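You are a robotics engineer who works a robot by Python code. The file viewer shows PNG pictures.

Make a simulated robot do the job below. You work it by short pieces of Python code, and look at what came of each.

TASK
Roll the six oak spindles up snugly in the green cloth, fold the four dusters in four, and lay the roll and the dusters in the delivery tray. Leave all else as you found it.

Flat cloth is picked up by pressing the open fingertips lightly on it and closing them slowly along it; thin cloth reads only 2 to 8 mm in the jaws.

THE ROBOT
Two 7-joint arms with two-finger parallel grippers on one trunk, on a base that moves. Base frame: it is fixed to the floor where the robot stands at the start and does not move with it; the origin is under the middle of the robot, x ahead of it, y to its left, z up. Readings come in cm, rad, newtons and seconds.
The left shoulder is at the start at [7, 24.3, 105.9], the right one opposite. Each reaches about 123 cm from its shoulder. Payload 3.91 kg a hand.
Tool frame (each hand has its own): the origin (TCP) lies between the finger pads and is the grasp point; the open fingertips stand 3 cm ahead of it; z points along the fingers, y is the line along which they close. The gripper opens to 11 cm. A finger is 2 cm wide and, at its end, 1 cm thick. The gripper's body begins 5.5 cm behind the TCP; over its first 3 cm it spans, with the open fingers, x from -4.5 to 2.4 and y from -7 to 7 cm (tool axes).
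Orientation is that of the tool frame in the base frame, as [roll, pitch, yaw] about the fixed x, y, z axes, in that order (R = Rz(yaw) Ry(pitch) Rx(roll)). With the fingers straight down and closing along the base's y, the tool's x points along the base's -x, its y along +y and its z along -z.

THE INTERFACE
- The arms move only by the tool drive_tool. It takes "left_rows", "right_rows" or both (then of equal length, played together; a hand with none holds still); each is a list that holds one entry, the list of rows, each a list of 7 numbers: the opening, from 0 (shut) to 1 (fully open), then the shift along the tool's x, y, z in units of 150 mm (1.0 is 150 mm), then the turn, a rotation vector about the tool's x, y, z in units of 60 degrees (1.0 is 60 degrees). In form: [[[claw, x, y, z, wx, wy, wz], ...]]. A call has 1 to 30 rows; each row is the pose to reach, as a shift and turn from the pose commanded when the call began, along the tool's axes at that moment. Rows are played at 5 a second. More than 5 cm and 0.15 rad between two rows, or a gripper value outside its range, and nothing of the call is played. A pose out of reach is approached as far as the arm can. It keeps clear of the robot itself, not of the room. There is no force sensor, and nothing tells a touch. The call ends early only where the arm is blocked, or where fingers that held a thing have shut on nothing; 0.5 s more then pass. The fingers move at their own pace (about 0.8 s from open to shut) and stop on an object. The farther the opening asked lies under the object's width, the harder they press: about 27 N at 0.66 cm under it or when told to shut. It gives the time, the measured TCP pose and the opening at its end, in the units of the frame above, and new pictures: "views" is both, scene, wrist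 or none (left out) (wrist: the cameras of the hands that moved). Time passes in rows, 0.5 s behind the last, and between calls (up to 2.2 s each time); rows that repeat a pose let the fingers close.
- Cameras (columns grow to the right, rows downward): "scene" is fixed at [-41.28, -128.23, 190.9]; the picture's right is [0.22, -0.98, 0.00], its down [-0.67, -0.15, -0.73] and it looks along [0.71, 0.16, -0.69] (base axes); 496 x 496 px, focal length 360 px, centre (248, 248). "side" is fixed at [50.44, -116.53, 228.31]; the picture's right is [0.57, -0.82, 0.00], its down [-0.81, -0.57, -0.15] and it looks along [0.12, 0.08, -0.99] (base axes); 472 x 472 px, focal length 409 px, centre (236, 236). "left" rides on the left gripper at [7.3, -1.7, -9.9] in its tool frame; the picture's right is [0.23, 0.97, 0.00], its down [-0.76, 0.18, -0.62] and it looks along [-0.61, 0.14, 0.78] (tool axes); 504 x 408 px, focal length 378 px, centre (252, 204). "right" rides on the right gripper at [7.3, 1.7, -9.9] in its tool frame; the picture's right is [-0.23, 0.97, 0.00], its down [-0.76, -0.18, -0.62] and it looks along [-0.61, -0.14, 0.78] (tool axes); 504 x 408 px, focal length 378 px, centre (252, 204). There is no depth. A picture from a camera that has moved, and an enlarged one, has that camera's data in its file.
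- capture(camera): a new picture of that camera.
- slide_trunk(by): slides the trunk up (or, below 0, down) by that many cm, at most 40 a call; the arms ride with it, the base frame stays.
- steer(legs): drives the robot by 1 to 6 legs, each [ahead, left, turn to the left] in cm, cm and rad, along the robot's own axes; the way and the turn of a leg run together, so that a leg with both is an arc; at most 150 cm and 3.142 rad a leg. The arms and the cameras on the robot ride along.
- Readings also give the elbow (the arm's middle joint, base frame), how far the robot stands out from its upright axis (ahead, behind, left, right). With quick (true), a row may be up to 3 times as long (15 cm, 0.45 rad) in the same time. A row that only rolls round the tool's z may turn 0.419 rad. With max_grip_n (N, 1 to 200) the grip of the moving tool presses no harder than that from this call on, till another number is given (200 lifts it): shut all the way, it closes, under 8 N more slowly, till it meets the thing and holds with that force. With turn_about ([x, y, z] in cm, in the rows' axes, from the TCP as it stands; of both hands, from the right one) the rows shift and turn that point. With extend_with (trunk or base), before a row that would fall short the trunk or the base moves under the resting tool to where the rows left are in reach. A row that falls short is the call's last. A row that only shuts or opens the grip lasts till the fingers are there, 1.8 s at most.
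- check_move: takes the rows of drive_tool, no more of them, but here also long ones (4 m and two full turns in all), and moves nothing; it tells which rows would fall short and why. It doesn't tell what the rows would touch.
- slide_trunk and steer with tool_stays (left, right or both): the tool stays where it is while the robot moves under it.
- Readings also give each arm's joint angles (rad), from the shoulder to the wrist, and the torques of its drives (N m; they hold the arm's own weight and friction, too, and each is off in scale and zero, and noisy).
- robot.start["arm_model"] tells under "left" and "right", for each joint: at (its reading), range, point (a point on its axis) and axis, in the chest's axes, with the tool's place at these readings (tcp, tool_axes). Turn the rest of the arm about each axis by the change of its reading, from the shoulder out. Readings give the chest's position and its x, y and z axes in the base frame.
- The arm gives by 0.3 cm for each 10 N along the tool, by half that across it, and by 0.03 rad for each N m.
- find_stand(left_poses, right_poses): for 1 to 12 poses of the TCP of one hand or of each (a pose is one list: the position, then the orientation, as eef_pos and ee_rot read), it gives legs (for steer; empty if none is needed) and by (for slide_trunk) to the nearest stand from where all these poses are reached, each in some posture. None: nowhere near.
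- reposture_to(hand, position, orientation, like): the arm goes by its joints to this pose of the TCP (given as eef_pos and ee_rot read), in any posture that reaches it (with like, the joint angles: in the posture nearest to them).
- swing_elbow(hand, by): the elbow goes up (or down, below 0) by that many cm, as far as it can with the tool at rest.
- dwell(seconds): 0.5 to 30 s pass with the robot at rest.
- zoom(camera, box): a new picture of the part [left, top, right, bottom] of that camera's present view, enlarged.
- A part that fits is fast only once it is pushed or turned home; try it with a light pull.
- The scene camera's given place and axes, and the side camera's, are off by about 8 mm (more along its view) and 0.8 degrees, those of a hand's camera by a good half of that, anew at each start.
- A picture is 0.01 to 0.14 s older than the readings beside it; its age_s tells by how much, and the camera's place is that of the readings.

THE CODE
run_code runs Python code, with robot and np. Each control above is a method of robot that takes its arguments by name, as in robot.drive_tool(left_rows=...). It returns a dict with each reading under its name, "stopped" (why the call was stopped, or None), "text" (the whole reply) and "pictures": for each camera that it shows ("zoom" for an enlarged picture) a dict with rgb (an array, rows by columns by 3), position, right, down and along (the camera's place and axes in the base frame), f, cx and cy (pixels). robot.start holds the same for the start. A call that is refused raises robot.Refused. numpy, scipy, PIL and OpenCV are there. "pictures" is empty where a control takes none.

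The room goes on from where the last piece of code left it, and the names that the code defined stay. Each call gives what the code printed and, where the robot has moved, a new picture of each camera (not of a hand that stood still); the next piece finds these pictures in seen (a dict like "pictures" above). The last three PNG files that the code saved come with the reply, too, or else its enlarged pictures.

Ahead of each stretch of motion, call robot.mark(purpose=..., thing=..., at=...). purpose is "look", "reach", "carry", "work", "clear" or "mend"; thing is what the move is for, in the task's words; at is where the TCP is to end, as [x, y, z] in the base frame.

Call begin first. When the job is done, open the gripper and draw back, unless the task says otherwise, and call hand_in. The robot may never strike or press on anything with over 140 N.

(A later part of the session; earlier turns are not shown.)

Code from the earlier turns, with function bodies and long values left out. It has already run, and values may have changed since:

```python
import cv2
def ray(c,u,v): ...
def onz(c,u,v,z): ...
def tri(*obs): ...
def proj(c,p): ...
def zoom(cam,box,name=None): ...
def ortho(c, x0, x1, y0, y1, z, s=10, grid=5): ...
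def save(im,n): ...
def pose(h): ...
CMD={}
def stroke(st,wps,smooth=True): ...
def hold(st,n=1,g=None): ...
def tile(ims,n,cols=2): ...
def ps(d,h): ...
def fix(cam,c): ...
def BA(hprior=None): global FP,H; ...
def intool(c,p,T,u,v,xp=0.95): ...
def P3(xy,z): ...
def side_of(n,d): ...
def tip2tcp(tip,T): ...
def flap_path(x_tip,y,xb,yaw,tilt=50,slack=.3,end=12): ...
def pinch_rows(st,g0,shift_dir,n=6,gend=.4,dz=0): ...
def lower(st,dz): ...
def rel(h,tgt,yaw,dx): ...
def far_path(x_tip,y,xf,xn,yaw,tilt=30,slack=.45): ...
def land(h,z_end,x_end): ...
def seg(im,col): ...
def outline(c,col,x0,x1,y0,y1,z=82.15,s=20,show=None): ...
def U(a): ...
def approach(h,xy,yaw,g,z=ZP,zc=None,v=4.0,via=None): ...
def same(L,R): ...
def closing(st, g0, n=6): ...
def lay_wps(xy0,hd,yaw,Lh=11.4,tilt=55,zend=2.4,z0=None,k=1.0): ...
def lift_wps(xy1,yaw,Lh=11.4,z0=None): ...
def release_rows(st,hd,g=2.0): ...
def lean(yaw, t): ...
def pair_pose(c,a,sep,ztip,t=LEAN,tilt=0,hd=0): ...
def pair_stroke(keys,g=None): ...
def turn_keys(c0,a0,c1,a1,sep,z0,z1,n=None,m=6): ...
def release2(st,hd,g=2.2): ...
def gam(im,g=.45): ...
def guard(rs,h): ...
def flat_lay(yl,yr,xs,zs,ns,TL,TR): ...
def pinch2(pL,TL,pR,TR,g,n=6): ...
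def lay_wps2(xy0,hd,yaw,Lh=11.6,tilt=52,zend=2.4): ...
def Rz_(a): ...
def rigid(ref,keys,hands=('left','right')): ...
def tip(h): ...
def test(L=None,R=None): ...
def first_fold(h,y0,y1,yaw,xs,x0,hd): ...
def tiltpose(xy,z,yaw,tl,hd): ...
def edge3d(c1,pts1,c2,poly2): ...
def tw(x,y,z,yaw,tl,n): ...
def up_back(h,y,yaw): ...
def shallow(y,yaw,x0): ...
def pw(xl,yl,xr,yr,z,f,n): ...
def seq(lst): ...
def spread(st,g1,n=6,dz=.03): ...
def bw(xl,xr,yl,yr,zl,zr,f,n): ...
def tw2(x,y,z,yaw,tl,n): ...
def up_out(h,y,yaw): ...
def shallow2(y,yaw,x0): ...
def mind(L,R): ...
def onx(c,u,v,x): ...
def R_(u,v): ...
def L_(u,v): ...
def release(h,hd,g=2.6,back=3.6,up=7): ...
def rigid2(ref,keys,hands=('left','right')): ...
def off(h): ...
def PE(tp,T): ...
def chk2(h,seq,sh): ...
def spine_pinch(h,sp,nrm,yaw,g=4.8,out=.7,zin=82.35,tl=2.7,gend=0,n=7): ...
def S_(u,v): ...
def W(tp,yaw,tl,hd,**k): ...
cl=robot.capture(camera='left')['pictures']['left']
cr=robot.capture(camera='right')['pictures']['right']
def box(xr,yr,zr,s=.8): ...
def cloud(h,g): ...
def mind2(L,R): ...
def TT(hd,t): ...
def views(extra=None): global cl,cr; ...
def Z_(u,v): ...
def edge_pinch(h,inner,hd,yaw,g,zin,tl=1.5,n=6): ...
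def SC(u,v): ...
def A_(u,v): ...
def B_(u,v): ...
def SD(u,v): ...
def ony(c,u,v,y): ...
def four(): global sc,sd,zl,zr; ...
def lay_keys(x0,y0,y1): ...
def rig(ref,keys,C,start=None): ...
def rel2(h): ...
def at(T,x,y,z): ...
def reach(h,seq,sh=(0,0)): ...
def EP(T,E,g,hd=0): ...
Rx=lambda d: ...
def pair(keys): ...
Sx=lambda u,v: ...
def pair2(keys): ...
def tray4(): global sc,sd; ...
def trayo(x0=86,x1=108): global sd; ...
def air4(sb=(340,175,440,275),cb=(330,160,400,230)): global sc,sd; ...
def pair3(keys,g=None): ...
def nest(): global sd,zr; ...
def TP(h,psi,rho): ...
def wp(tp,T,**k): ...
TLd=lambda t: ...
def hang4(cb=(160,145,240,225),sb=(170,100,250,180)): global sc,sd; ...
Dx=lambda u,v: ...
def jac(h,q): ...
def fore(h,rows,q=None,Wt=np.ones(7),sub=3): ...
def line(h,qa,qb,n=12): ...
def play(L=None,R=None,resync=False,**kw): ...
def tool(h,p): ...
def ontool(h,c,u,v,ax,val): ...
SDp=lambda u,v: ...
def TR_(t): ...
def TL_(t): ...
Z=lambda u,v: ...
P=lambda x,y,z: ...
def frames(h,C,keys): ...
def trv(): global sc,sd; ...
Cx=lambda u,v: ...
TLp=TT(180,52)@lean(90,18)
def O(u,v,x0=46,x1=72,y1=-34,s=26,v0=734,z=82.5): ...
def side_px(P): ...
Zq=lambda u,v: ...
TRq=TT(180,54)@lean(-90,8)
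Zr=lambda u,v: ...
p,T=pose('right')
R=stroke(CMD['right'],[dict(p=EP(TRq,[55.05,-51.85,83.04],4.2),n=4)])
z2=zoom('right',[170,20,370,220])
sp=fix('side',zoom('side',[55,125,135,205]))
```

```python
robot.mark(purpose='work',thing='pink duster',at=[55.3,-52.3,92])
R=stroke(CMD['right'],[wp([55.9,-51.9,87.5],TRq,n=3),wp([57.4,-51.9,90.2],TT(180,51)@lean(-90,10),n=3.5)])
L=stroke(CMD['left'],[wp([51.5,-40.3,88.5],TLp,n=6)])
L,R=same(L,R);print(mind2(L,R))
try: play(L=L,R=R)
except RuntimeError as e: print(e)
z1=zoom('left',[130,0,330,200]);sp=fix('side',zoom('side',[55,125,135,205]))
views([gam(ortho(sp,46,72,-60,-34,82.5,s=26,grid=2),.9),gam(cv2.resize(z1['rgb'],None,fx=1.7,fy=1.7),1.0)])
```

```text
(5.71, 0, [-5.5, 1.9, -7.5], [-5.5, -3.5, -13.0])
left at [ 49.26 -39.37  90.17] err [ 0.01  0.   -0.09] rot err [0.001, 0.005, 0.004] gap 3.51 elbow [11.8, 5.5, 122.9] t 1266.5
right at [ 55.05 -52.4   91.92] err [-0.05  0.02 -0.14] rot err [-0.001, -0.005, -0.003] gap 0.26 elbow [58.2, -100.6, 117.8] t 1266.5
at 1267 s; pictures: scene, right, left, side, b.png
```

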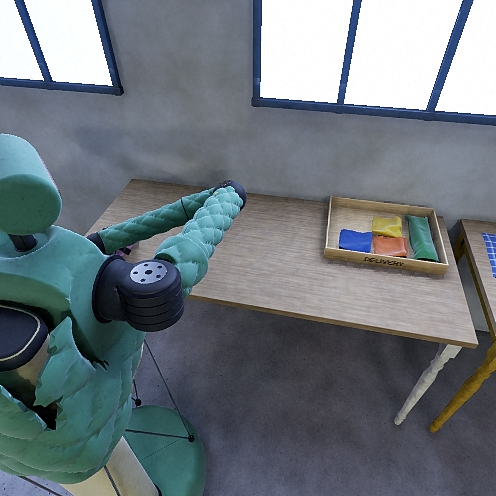

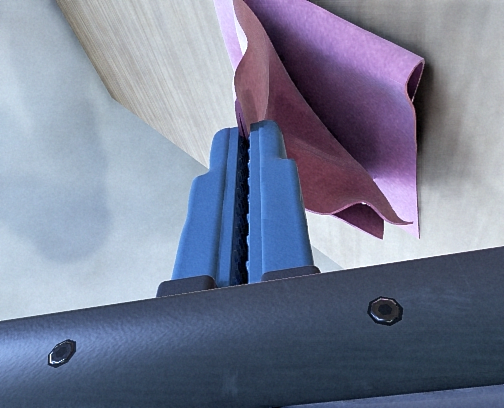

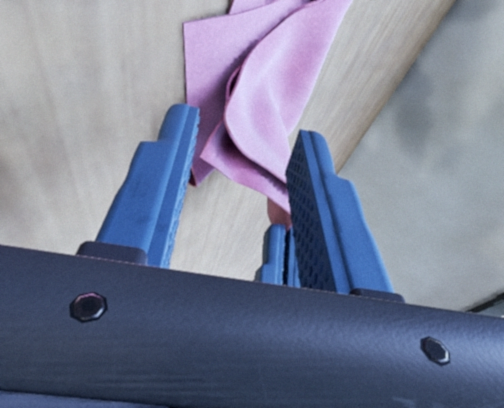

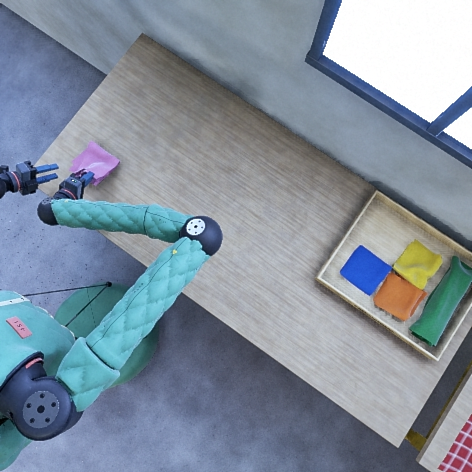

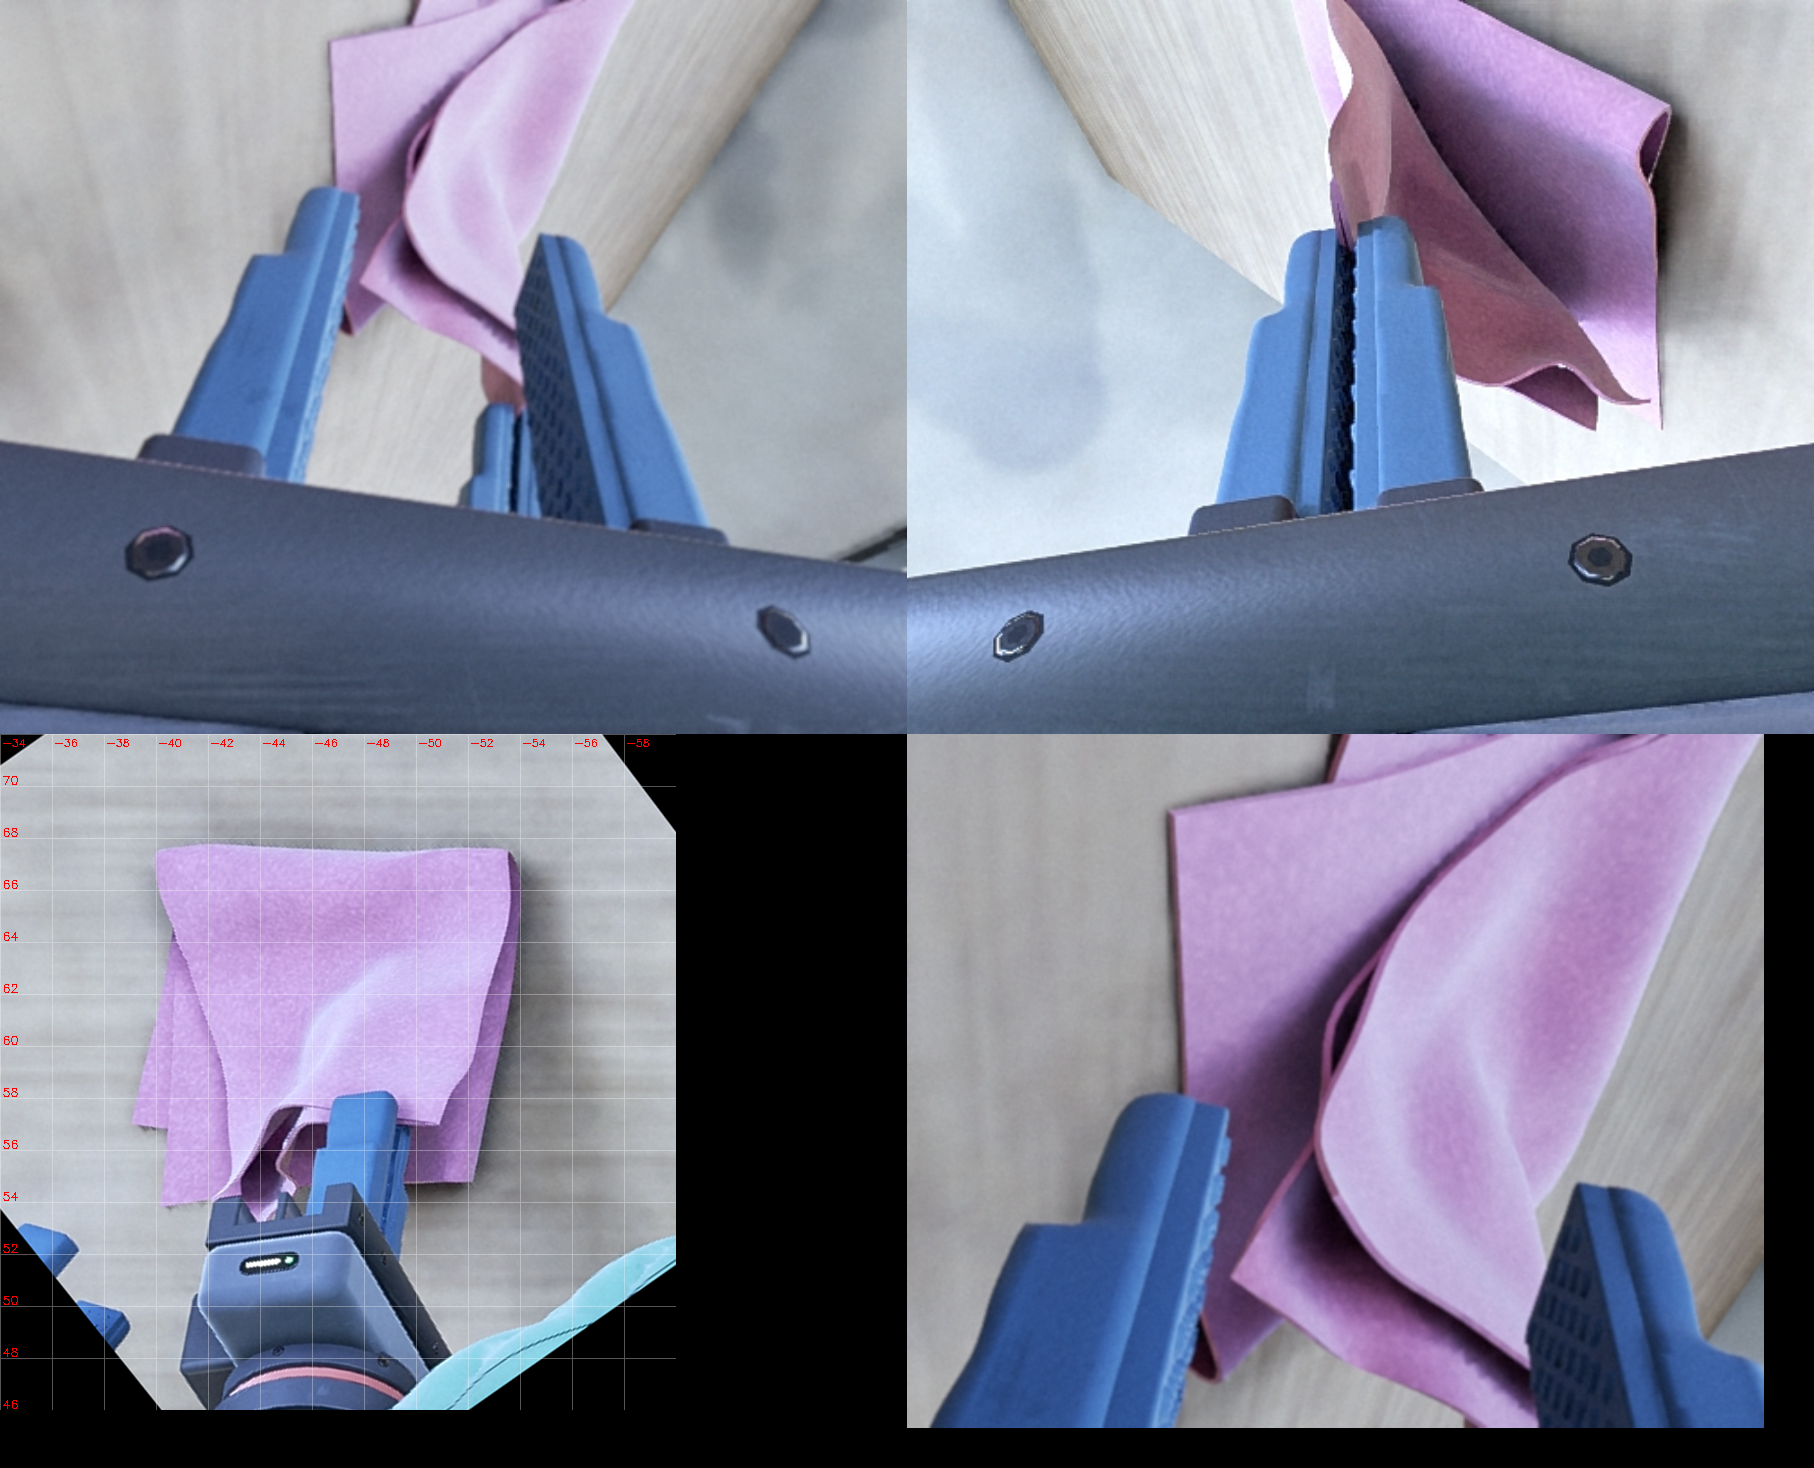

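```python
print('inner corner',tri((cl,*L_(362,287)),(cr,*R_(1650,401))))
print('outer corner',tri((cl,*L_(405,208)),(cr,*R_(1596,430))))
Ei=edge3d(cr,[R_(*q) for q in((1620,398),(1590,380),(1563,364),(1530,373),(1495,386),(1460,376))],cl,[L_(*q) for q in((362,287),(395,306),(420,328),(455,343),(490,355),(520,375))])
Eo=edge3d(cr,[R_(*q) for q in((1570,417),(1540,402),(1508,386))],cl,[L_(*q) for q in((405,208),(412,238),(435,268),(470,292),(515,320))])
print('side edge');Es=edge3d(cr,[R_(*q) for q in((1598,400),)],cl,[L_(*q) for q in((405,208),(412,170),(430,125),(460,85))])
print(cl['position'],cr['position'])
```

```text
inner corner (array([ 53.05, -45.57,  85.02]), [0.17, 0.17])
outer corner (array([ 54.47, -43.06,  85.09]), [0.31, 0.31])
(396.1111111111111, 221.11111111111111) [221. 172.] (array([ 53.58, -46.16,  85.93]), [0.0, 0.0])
(379.44444444444446, 211.11111111111111) [232. 181.] (array([ 54.15, -47.  ,  86.46]), [0.0, 0.0])
(364.44444444444446, 202.22222222222223) [241. 186.] (array([ 54.71, -47.55,  86.81]), [0.0, 0.0])
(346.1111111111111, 207.22222222222223) [255. 191.] (array([ 55.12, -47.63,  87.59]), [0.01, 0.01])
(326.6666666666667, 214.44444444444443) [270. 196.] (array([ 55.54, -47.6 ,  88.43]), [0.01, 0.01])
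(307.22222222222223, 208.88888888888889) [280. 203.] (array([ 56.11, -48.15,  89.03]), [0.01, 0.01])
(368.3333333333333, 231.66666666666666) [247. 153.] (array([ 54.76, -44.85,  86.46]), [0.0, 0.0])
(351.6666666666667, 223.33333333333331) [258. 160.] (array([ 55.41, -45.53,  86.95]), [0.0, 0.0])
(333.88888888888886, 214.44444444444443) [270. 168.] (array([ 56.09, -46.22,  87.46]), [0.0, 0.0])
side edge
(383.88888888888886, 222.22222222222223) [233.  85.] (array([ 55.58, -42.43,  83.96]), [0.0, 0.0])
[ 42.63 -29.55  93.24] [ 47.42 -61.35  95.96]
at 1267 s; pictures: none, as the robot has not moved
```

```python
TLq=TT(180,54)@lean(90,22)
L=stroke(CMD['left'],[dict(p=EP(TLq,[50.8,-44.4,84.2],7),T=TLq,g=7,n=5),dict(p=EP(TLq,[52.5,-45.3,83.65],7),n=2),dict(p=EP(TLq,[54.9,-46.1,83.62],7),n=3.5)])
print(mind2(L,hold(CMD['right'],len(L))));test(L)
o=fore('left',L);print(o[-1][0].round(2),o[-1][1].round())
w=L[-1][0]+cloud('left',7)@L[-1][1].T;print(w[:,2].min())
```

```text
(1.47, 12, [-5.5, 3.5, -8.3], [-5.5, 0.4, -7.5])
left 13 rows; max step 0.89 0.015
every row is in reach
[ 1.25  1.26 -1.95  2.35 -0.14 -0.68  0.17] [ 21.   4. 119.]
82.55034392488493
at 1267 s; pictures: scene, side
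```

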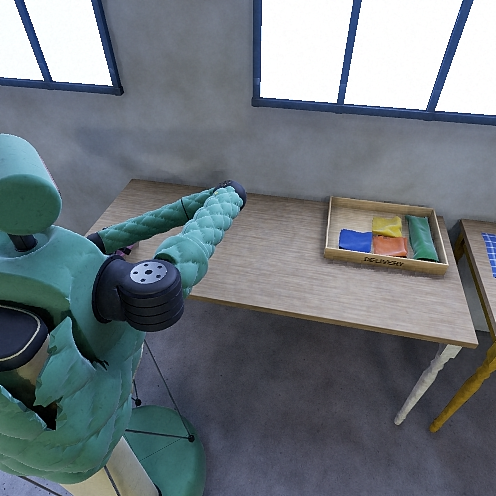

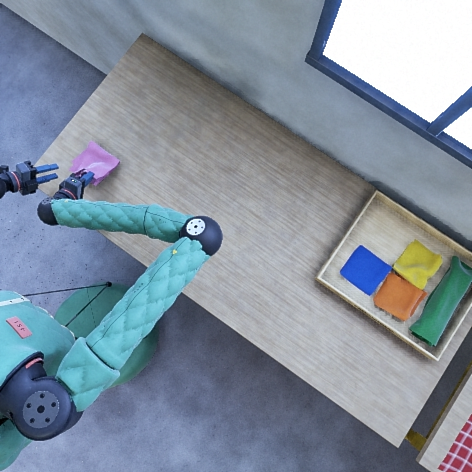

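```python
robot.mark(purpose='reach',thing='pink duster',at=L[-1][0].round(1).tolist())
try: play(L=L)
except RuntimeError as e: print(e)
def pv():
    global z1,z2,sp
    z1=zoom('left',[90,30,350,250]);z2=zoom('right',[260,100,480,290]);sp=fix('side',zoom('side',[55,125,135,205]))
    views([gam(cv2.resize(z1['rgb'],None,fx=1.7,fy=1.7),.9),gam(cv2.resize(z2['rgb'],None,fx=1.7,fy=1.7),.8)])
pv()
```

```text
left wrist nearly straight 0.68 elbow forecast 119
left at [ 51.28 -43.65  88.41] err [ 0.02 -0.07 -0.06] rot err [0.001, 0.004, 0.002] gap 6.81 elbow [17.1, 4.2, 120.4] t 1268.3
left at [ 54.74 -45.02  88.01] err [ 0.03 -0.04 -0.08] rot err [0.001, 0.004, 0.002] gap 6.81 elbow [20.8, 3.0, 119.9] t 1269.7
at 1270 s; pictures: scene, left, side, b.png
```

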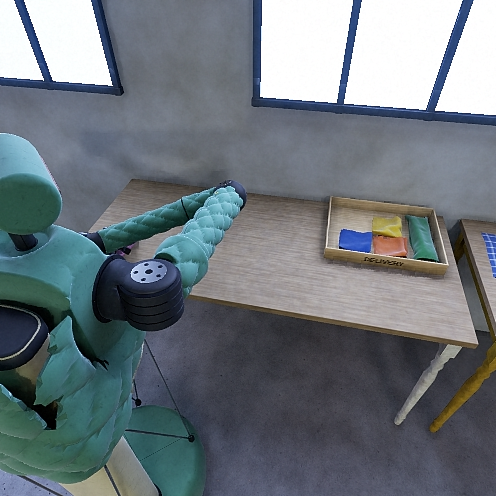

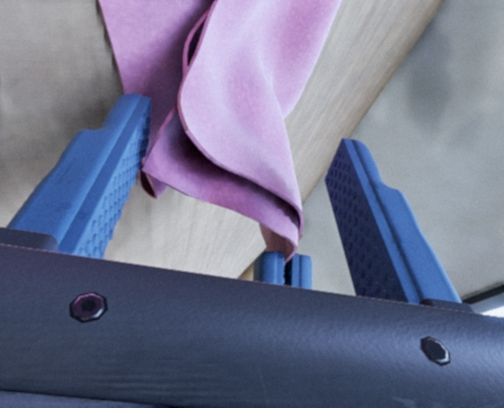

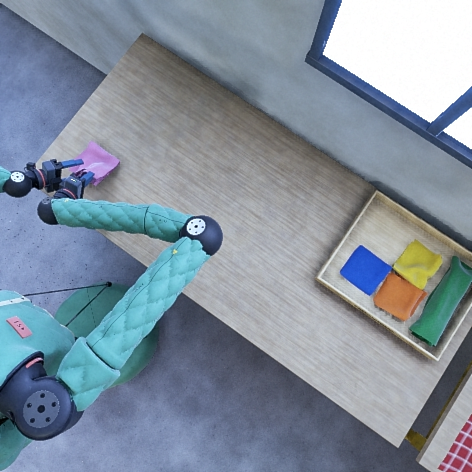

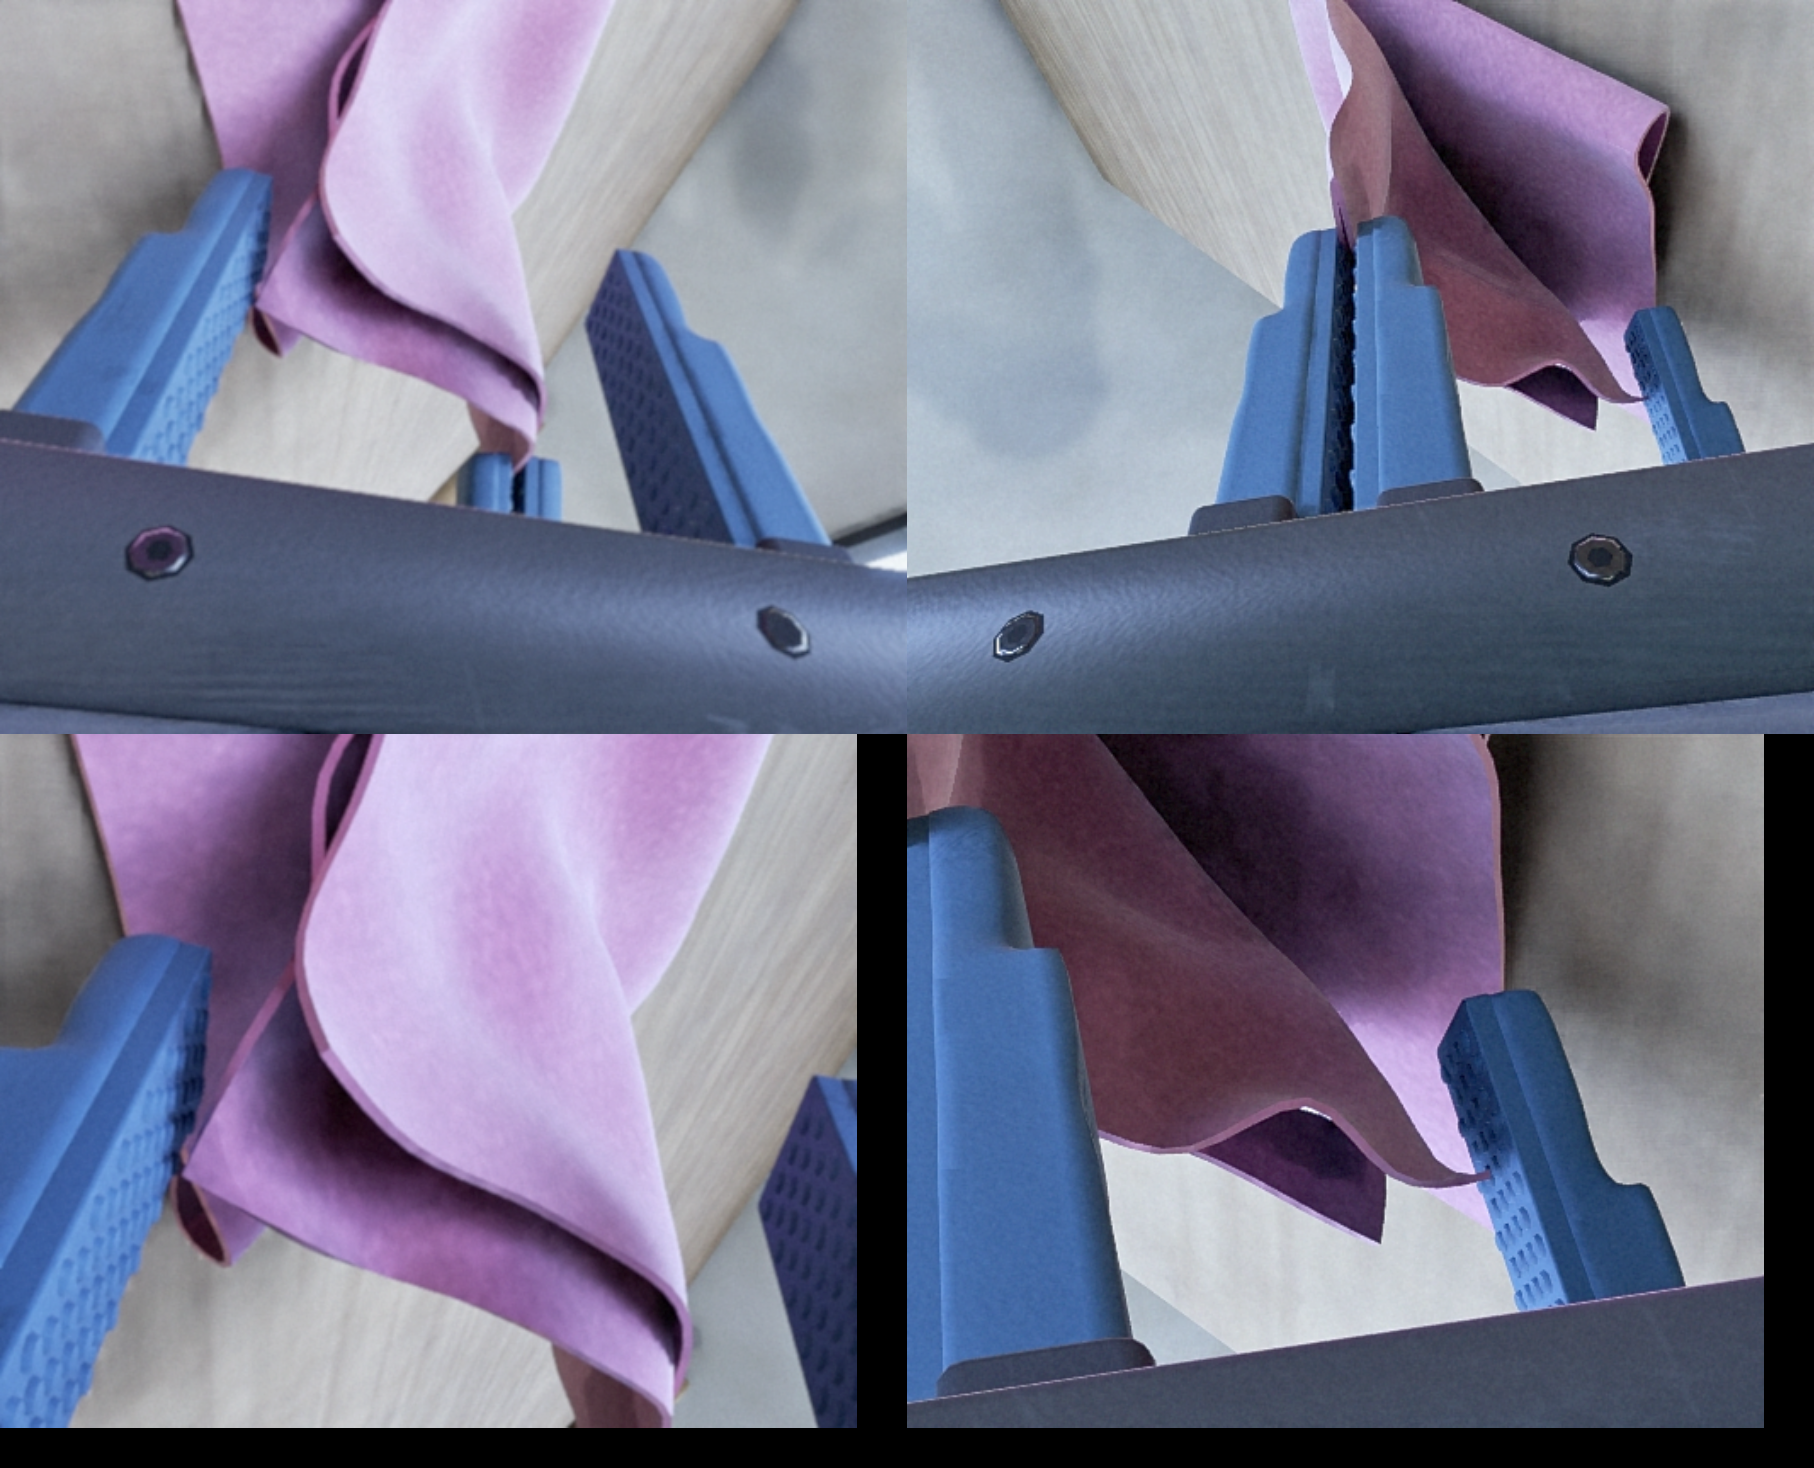

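```python
TLq2=TT(180,54)@lean(90,18)
L=stroke(CMD['left'],[dict(p=EP(TLq,[55.5,-45.6,85.0],6.5),g=6.5,n=2.5),dict(p=EP(TLq2,[56.7,-44.0,86.7],5.2),T=TLq2,g=5.2,n=4)])
R=stroke(CMD['right'],[wp([57.1,-51.9,89.6],TT(180,52)@lean(-90,10),n=2.5),wp([56.2,-51.9,88.0],TT(180,54)@lean(-90,10),n=4)])
L,R=same(L,R);print(mind2(L,R));assert mind2(L,R)[0]>1.0
try: play(L=L,R=R)
except RuntimeError as e: print(e)
pv()
```

```text
(1.51, 0, [-5.5, 3.5, -8.3], [-5.5, 0.4, -7.5])
left wrist nearly straight 0.68 elbow forecast 119
left at [ 55.57 -43.73  89.82] err [ 0.   -0.01 -0.1 ] rot err [-0.001, -0.004, 0.002] gap 5.83 elbow [20.0, 3.4, 120.8] t 1271.3
right at [ 54.19 -52.35  90.34] err [-0.07  0.07 -0.18] rot err [-0.005, -0.003, -0.002] gap 0.26 elbow [58.0, -99.7, 116.7] t 1271.3
left at [ 55.94 -43.05  90.41] err [ 0.02  0.02 -0.07] rot err [-0.006, 0.001, -0.002] gap 5.22 elbow [19.7, 3.5, 121.2] t 1272.2
right at [ 53.79 -52.4   89.63] err [-0.02  0.02 -0.11] rot err [-0.004, 0.002, -0.002] gap 0.26 elbow [58.0, -99.3, 116.4] t 1272.2
at 1272 s; pictures: scene, right, left, side, b.png
```

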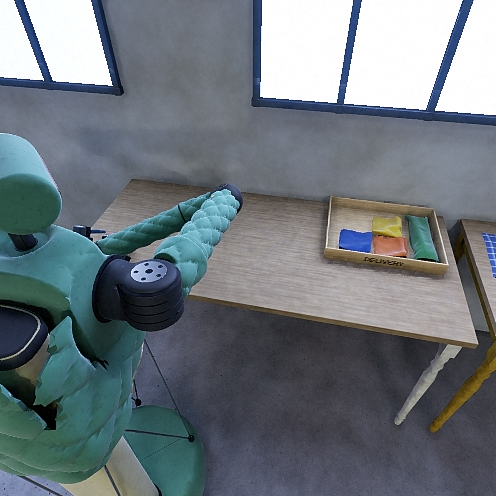

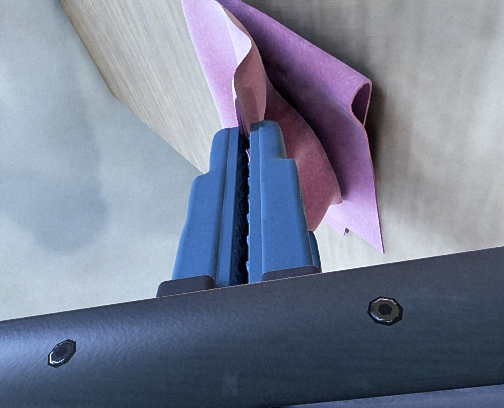

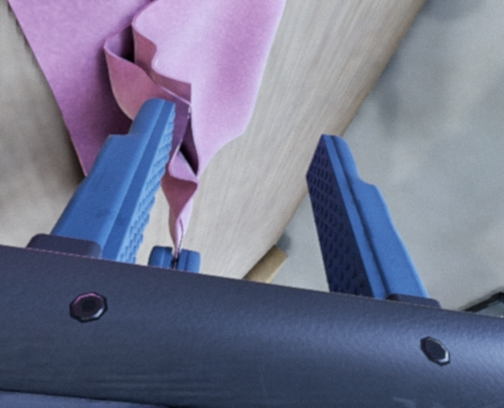

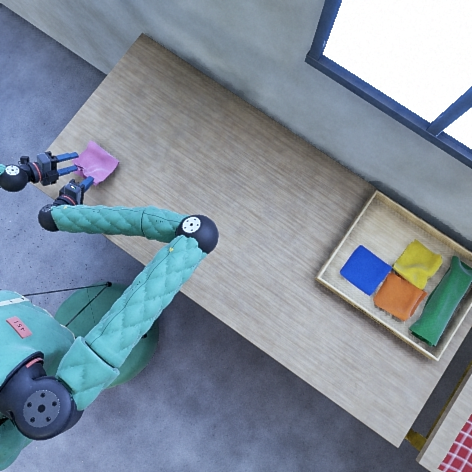

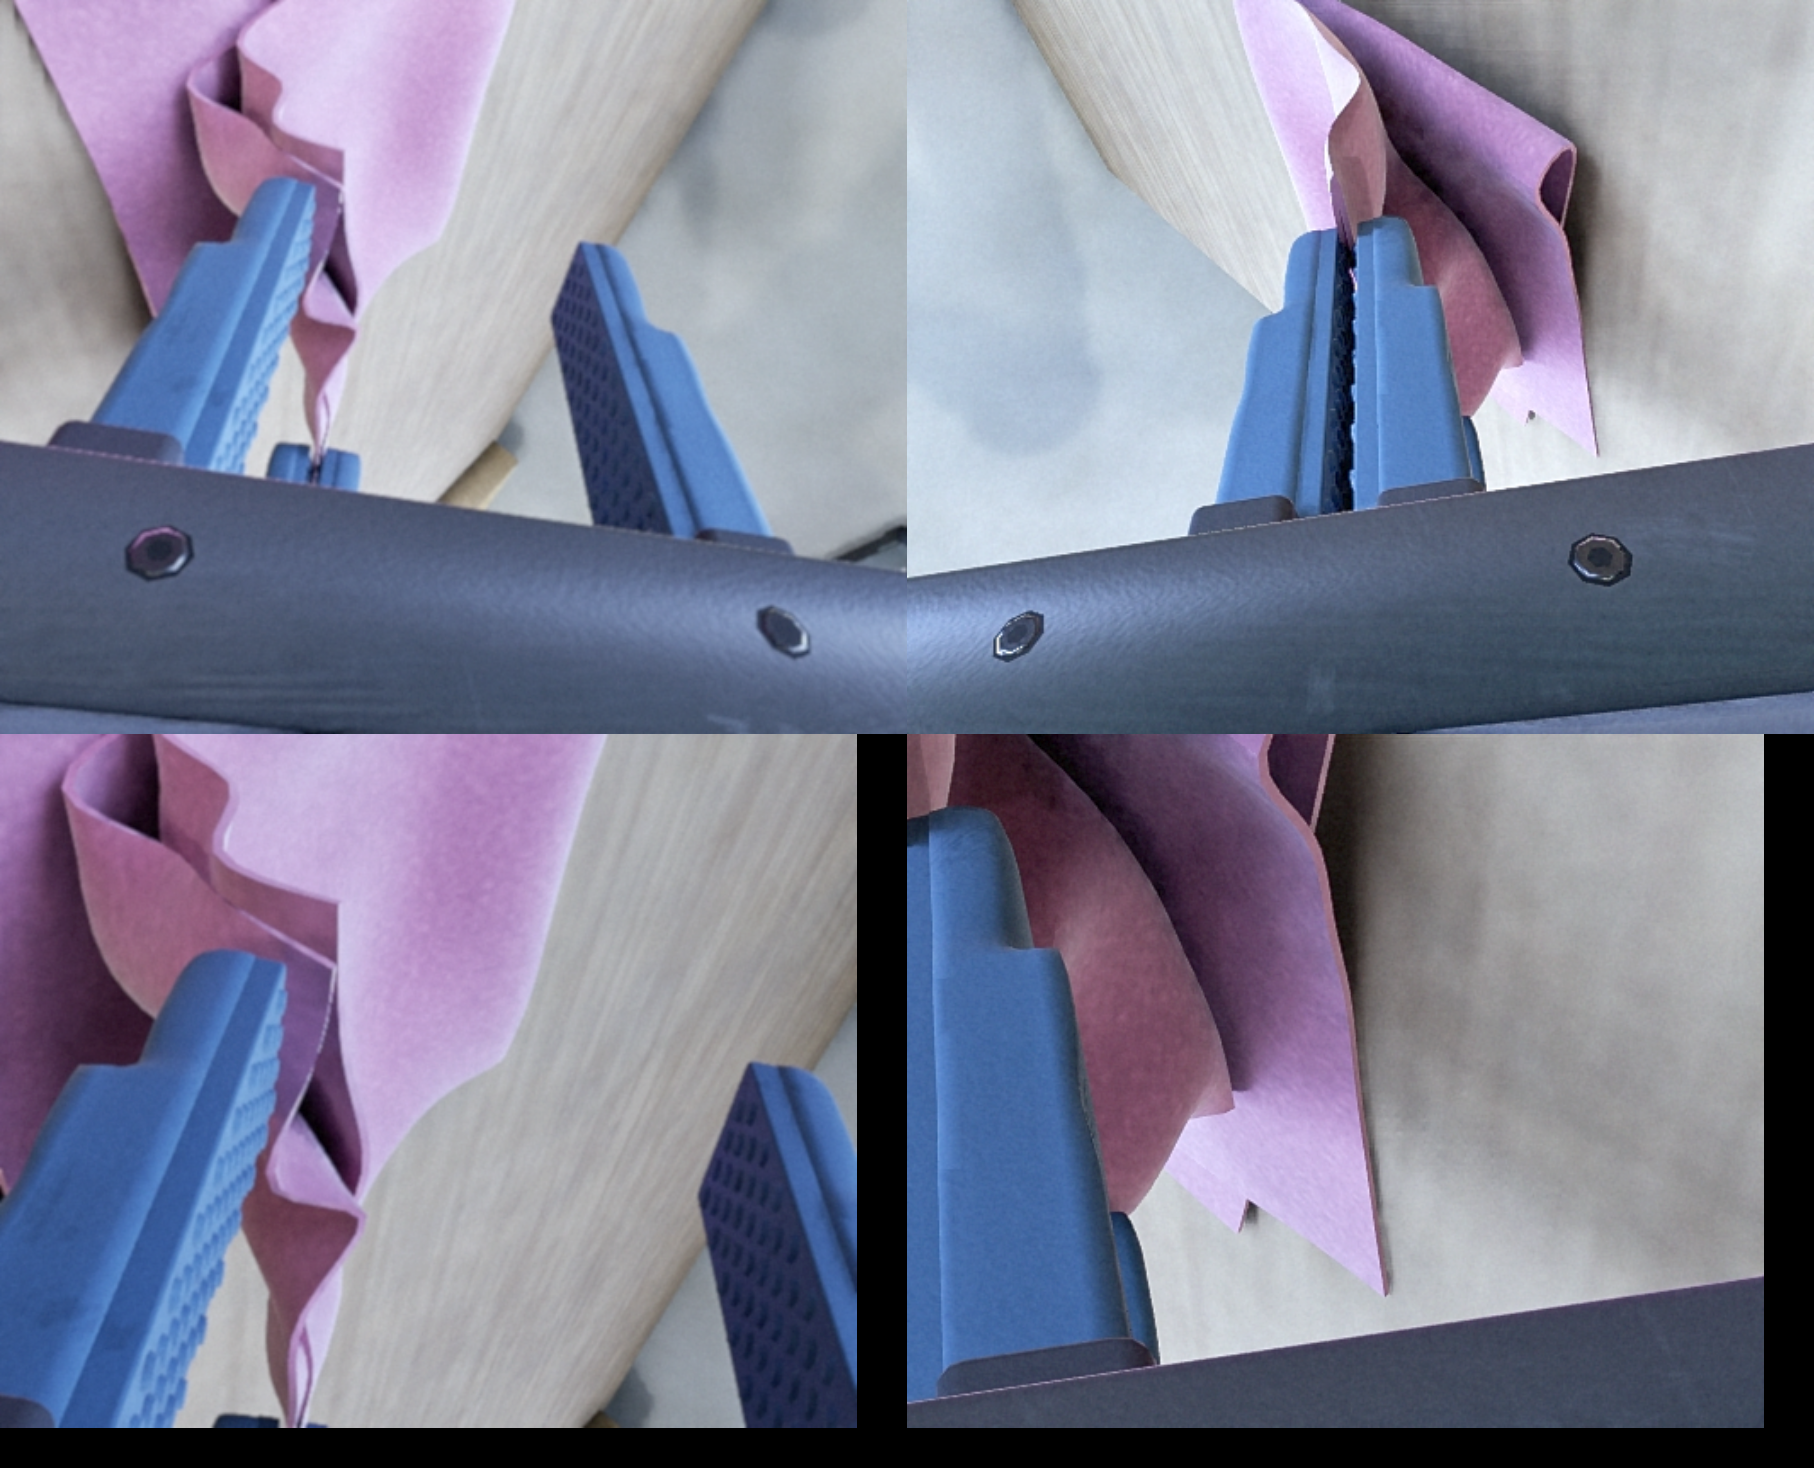

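```python
sp=fix('side',zoom('side',[62,140,102,180]));im=gam(cv2.resize(sp['rgb'],None,fx=2,fy=2),.9).copy()
for uv,col in(((343,185),(255,0,0)),((345,152),(0,120,0))):
    o,d=ray(cl,*L_(*uv))
    for t in np.arange(11,18,1.):
        cv2.circle(im,tuple((proj(sp,o+d*t)*2).astype(int).tolist()),2,col,-1)
save(im,'a.png')
for uv in((343,185),(345,152)):
    o,d=ray(cl,*L_(*uv));print([(t,(o+d*t).round(1).tolist(),tool('left',o+d*t).round(1).tolist()) for t in(12,13,14,15)])
```

```text
[(12, [55.9, -41.4, 87.5], [2.1, -2.4, 1.1]), (13, [56.5, -42.1, 87.0], [1.7, -2.5, 2.0]), (14, [57.0, -42.8, 86.5], [1.3, -2.5, 2.9]), (15, [57.6, -43.4, 86.0], [0.9, -2.6, 3.8])]
[(12, [56.2, -41.0, 87.2], [2.6, -2.5, 1.3]), (13, [56.7, -41.6, 86.7], [2.2, -2.5, 2.2]), (14, [57.3, -42.3, 86.2], [1.8, -2.6, 3.2]), (15, [57.9, -42.9, 85.7], [1.5, -2.7, 4.1])]
at 1272 s; pictures: a.png
```

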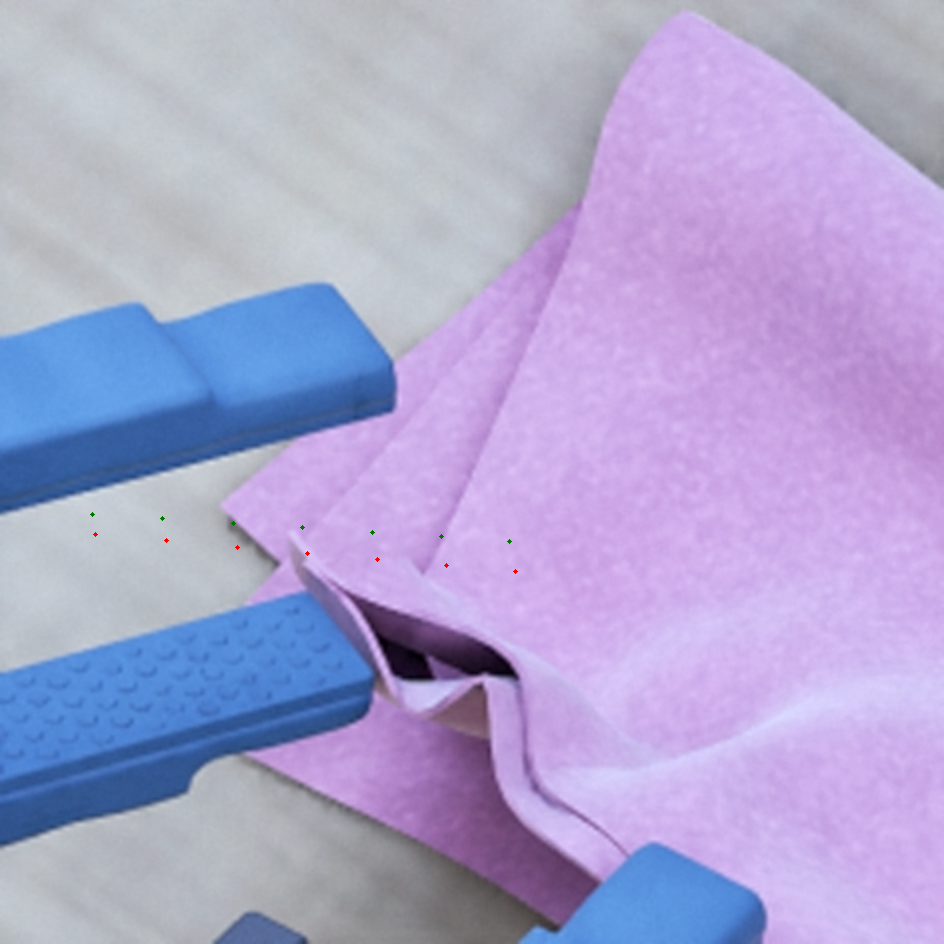

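```python
Ta=TT(180,44)@lean(90,16);Tb=TT(180,28)@lean(90,14)
L=stroke(CMD['left'],[dict(p=EP(Ta,[56.4,-43.95,85.4],4.8),T=Ta,g=4.8,n=3),dict(p=EP(Tb,[56.7,-43.9,83.9],3.8),T=Tb,g=3.8,n=4)])
Rh=hold(CMD['right'],len(L));print(mind2(L,Rh));assert mind2(L,Rh)[0]>.9
try: play(L=L)
except RuntimeError as e: print(e)
def pv():
    global z1,z2,sp
    z1=zoom('left',[130,20,350,210]);sp=fix('side',zoom('side',[62,140,112,190]))
    views([gam(cv2.resize(z1['rgb'],None,fx=1.7,fy=1.7),.9),gam(cv2.resize(sp['rgb'],None,fx=1.5,fy=1.5),.9)])
pv()
```

```text
(2.3, 3, [-5.5, -3.5, -8.3], [-5.5, 1.2, -7.5])
left at [ 57.07 -43.26  87.27] err [ 0.06 -0.09 -0.09] rot err [0.002, 0.001, -0.001] gap 3.71 elbow [26.2, 1.4, 124.3] t 1274.9
at 1275 s; pictures: scene, left, side, b.png
```

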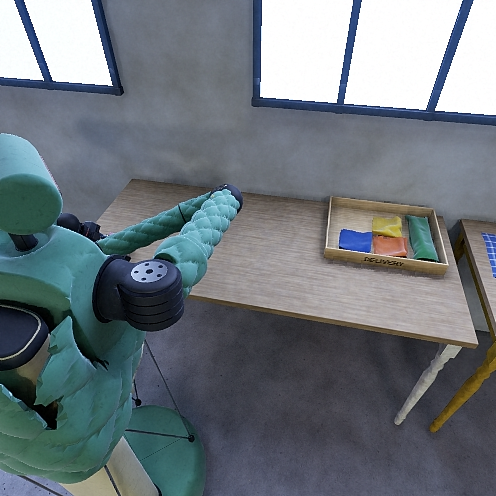

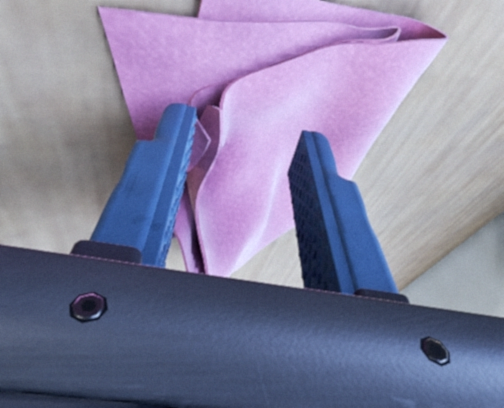

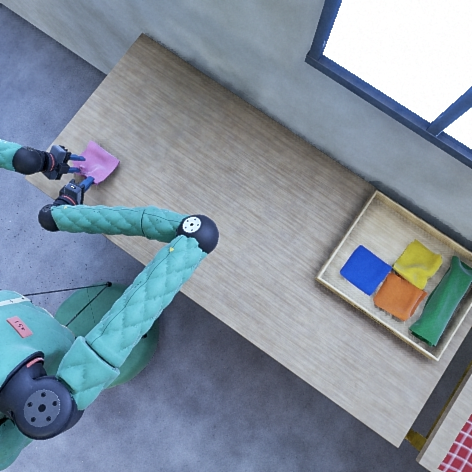

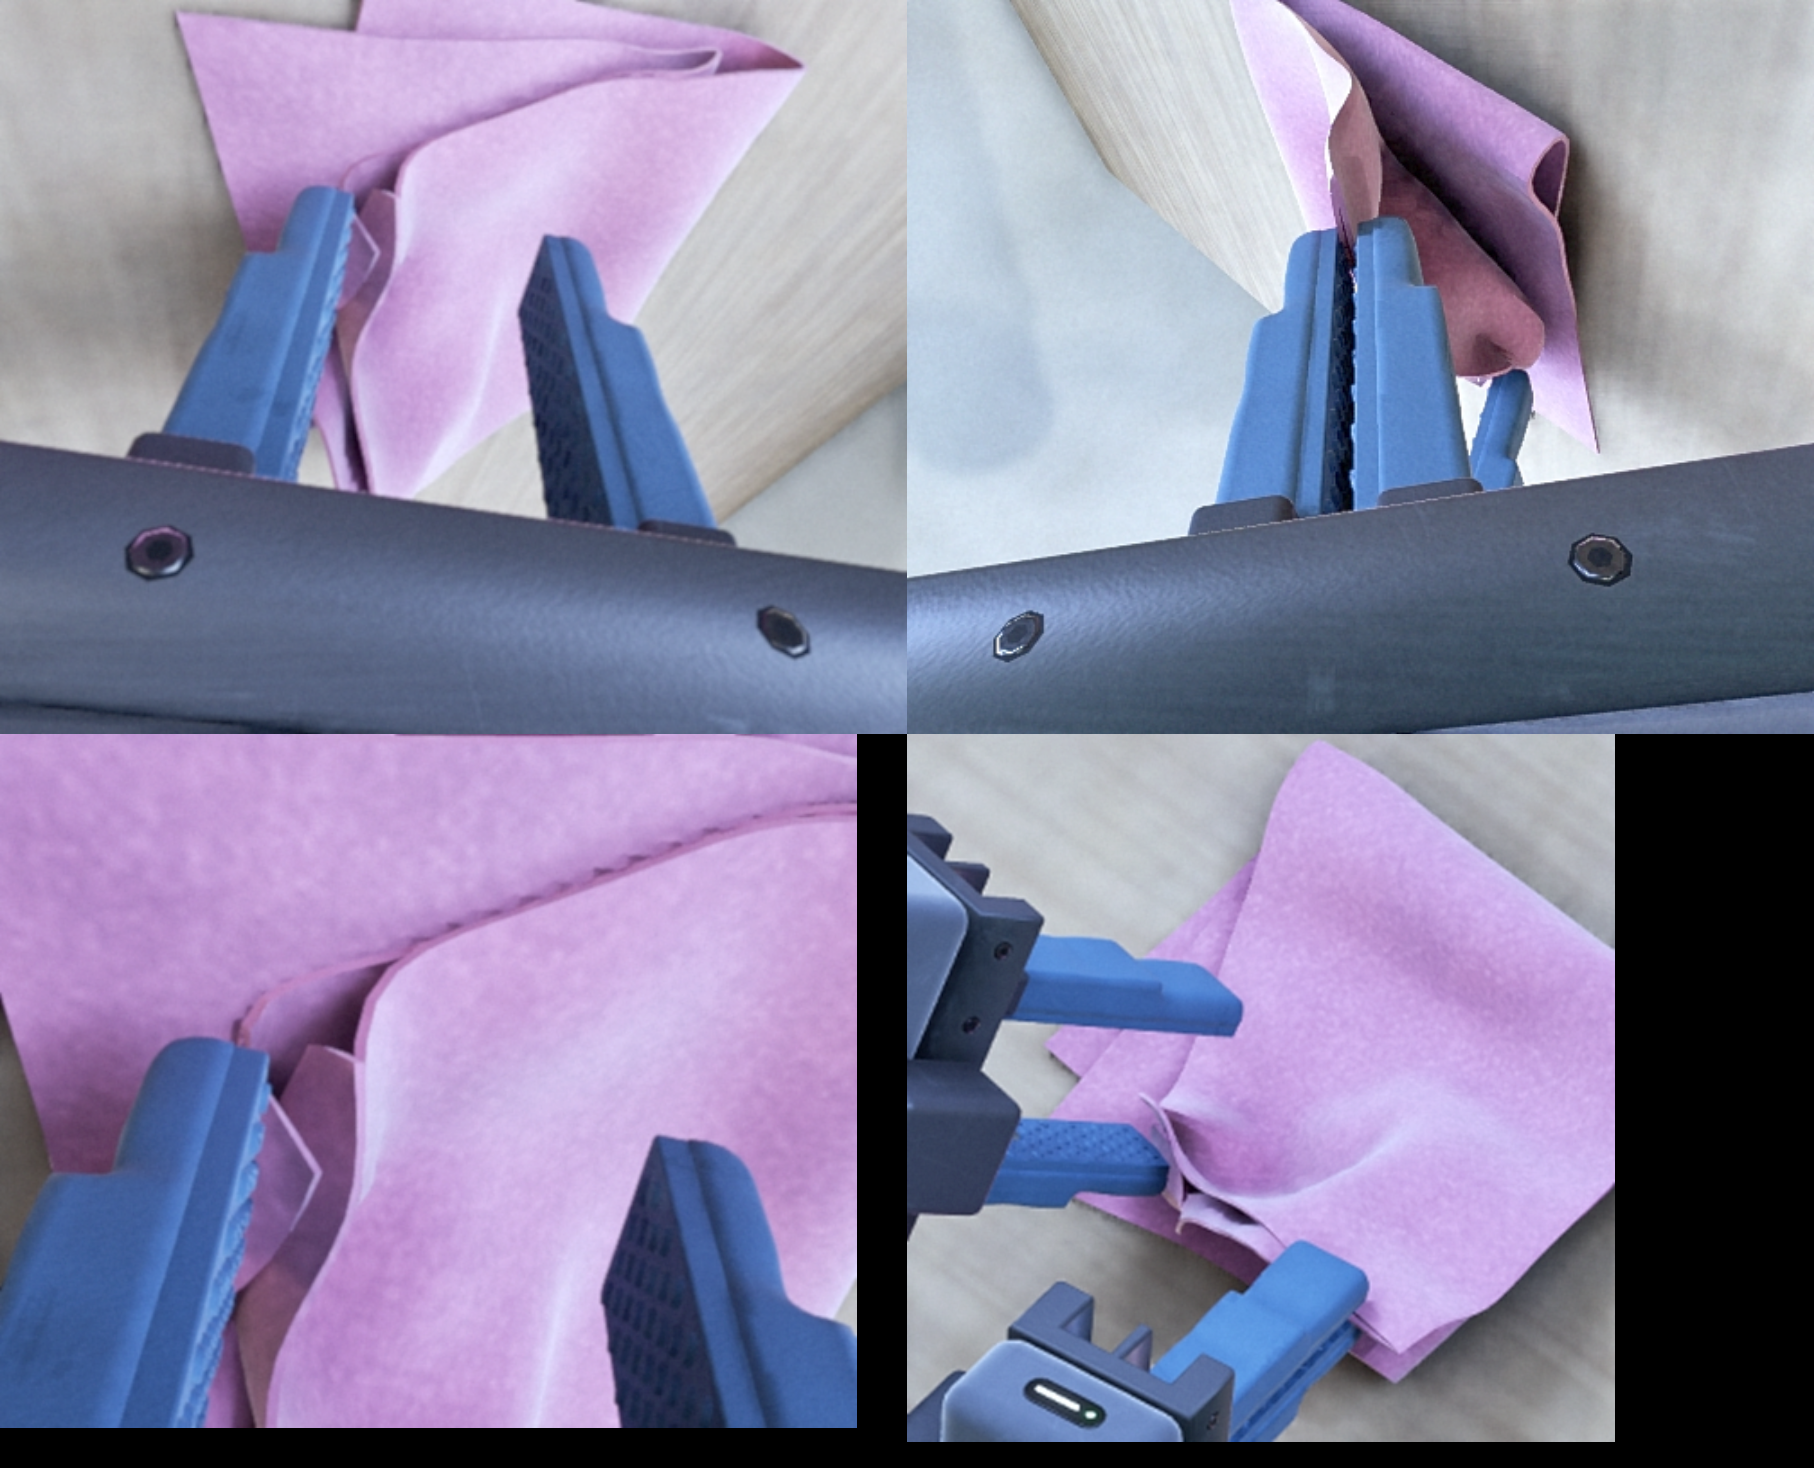

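```python
Sp=lambda u,v:((u-907)/1.5,(v-734)/1.5)
Zl=lambda u,v:(u/1.7,(v-734)/1.7)
sp2=fix('side',zoom('side',[70,158,96,184]));im=gam(cv2.resize(sp2['rgb'],None,fx=2,fy=2),.9).copy()
for uv,col in(((321,1175),(255,0,0)),((308,1046),(0,120,0)),((355,1058),(0,0,255))):
    o,d=ray(z1,*Zl(*uv))
    for t in np.arange(11,18,1.): cv2.circle(im,tuple((proj(sp2,o+d*t)*2).astype(int).tolist()),3,col,-1)
    print([(t,(o+d*t).round(1).tolist(),tool('left',o+d*t).round(1).tolist()) for t in(12,13,14,15)])
z2=zoom('right',[280,150,380,240])
tile([im,gam(cv2.resize(z2['rgb'],None,fx=1.8,fy=1.8),.7)],'a.png')
```

```text
[(12, [56.1, -42.2, 85.7], [1.2, -1.6, 0.6]), (13, [56.4, -42.9, 85.1], [0.7, -1.6, 1.5]), (14, [56.8, -43.6, 84.5], [0.2, -1.6, 2.4]), (15, [57.1, -44.3, 83.8], [-0.3, -1.6, 3.2])]
[(12, [56.1, -41.4, 85.0], [2.1, -1.9, 1.1]), (13, [56.5, -42.1, 84.3], [1.7, -1.9, 2.0]), (14, [56.8, -42.7, 83.6], [1.3, -1.9, 2.9]), (15, [57.2, -43.3, 82.9], [0.9, -2.0, 3.8])]
[(12, [56.5, -41.5, 85.2], [2.1, -1.5, 1.1]), (13, [56.9, -42.1, 84.5], [1.7, -1.5, 2.0]), (14, [57.2, -42.7, 83.8], [1.3, -1.5, 2.9]), (15, [57.6, -43.3, 83.1], [0.9, -1.5, 3.8])]
at 1275 s; pictures: a.png
```

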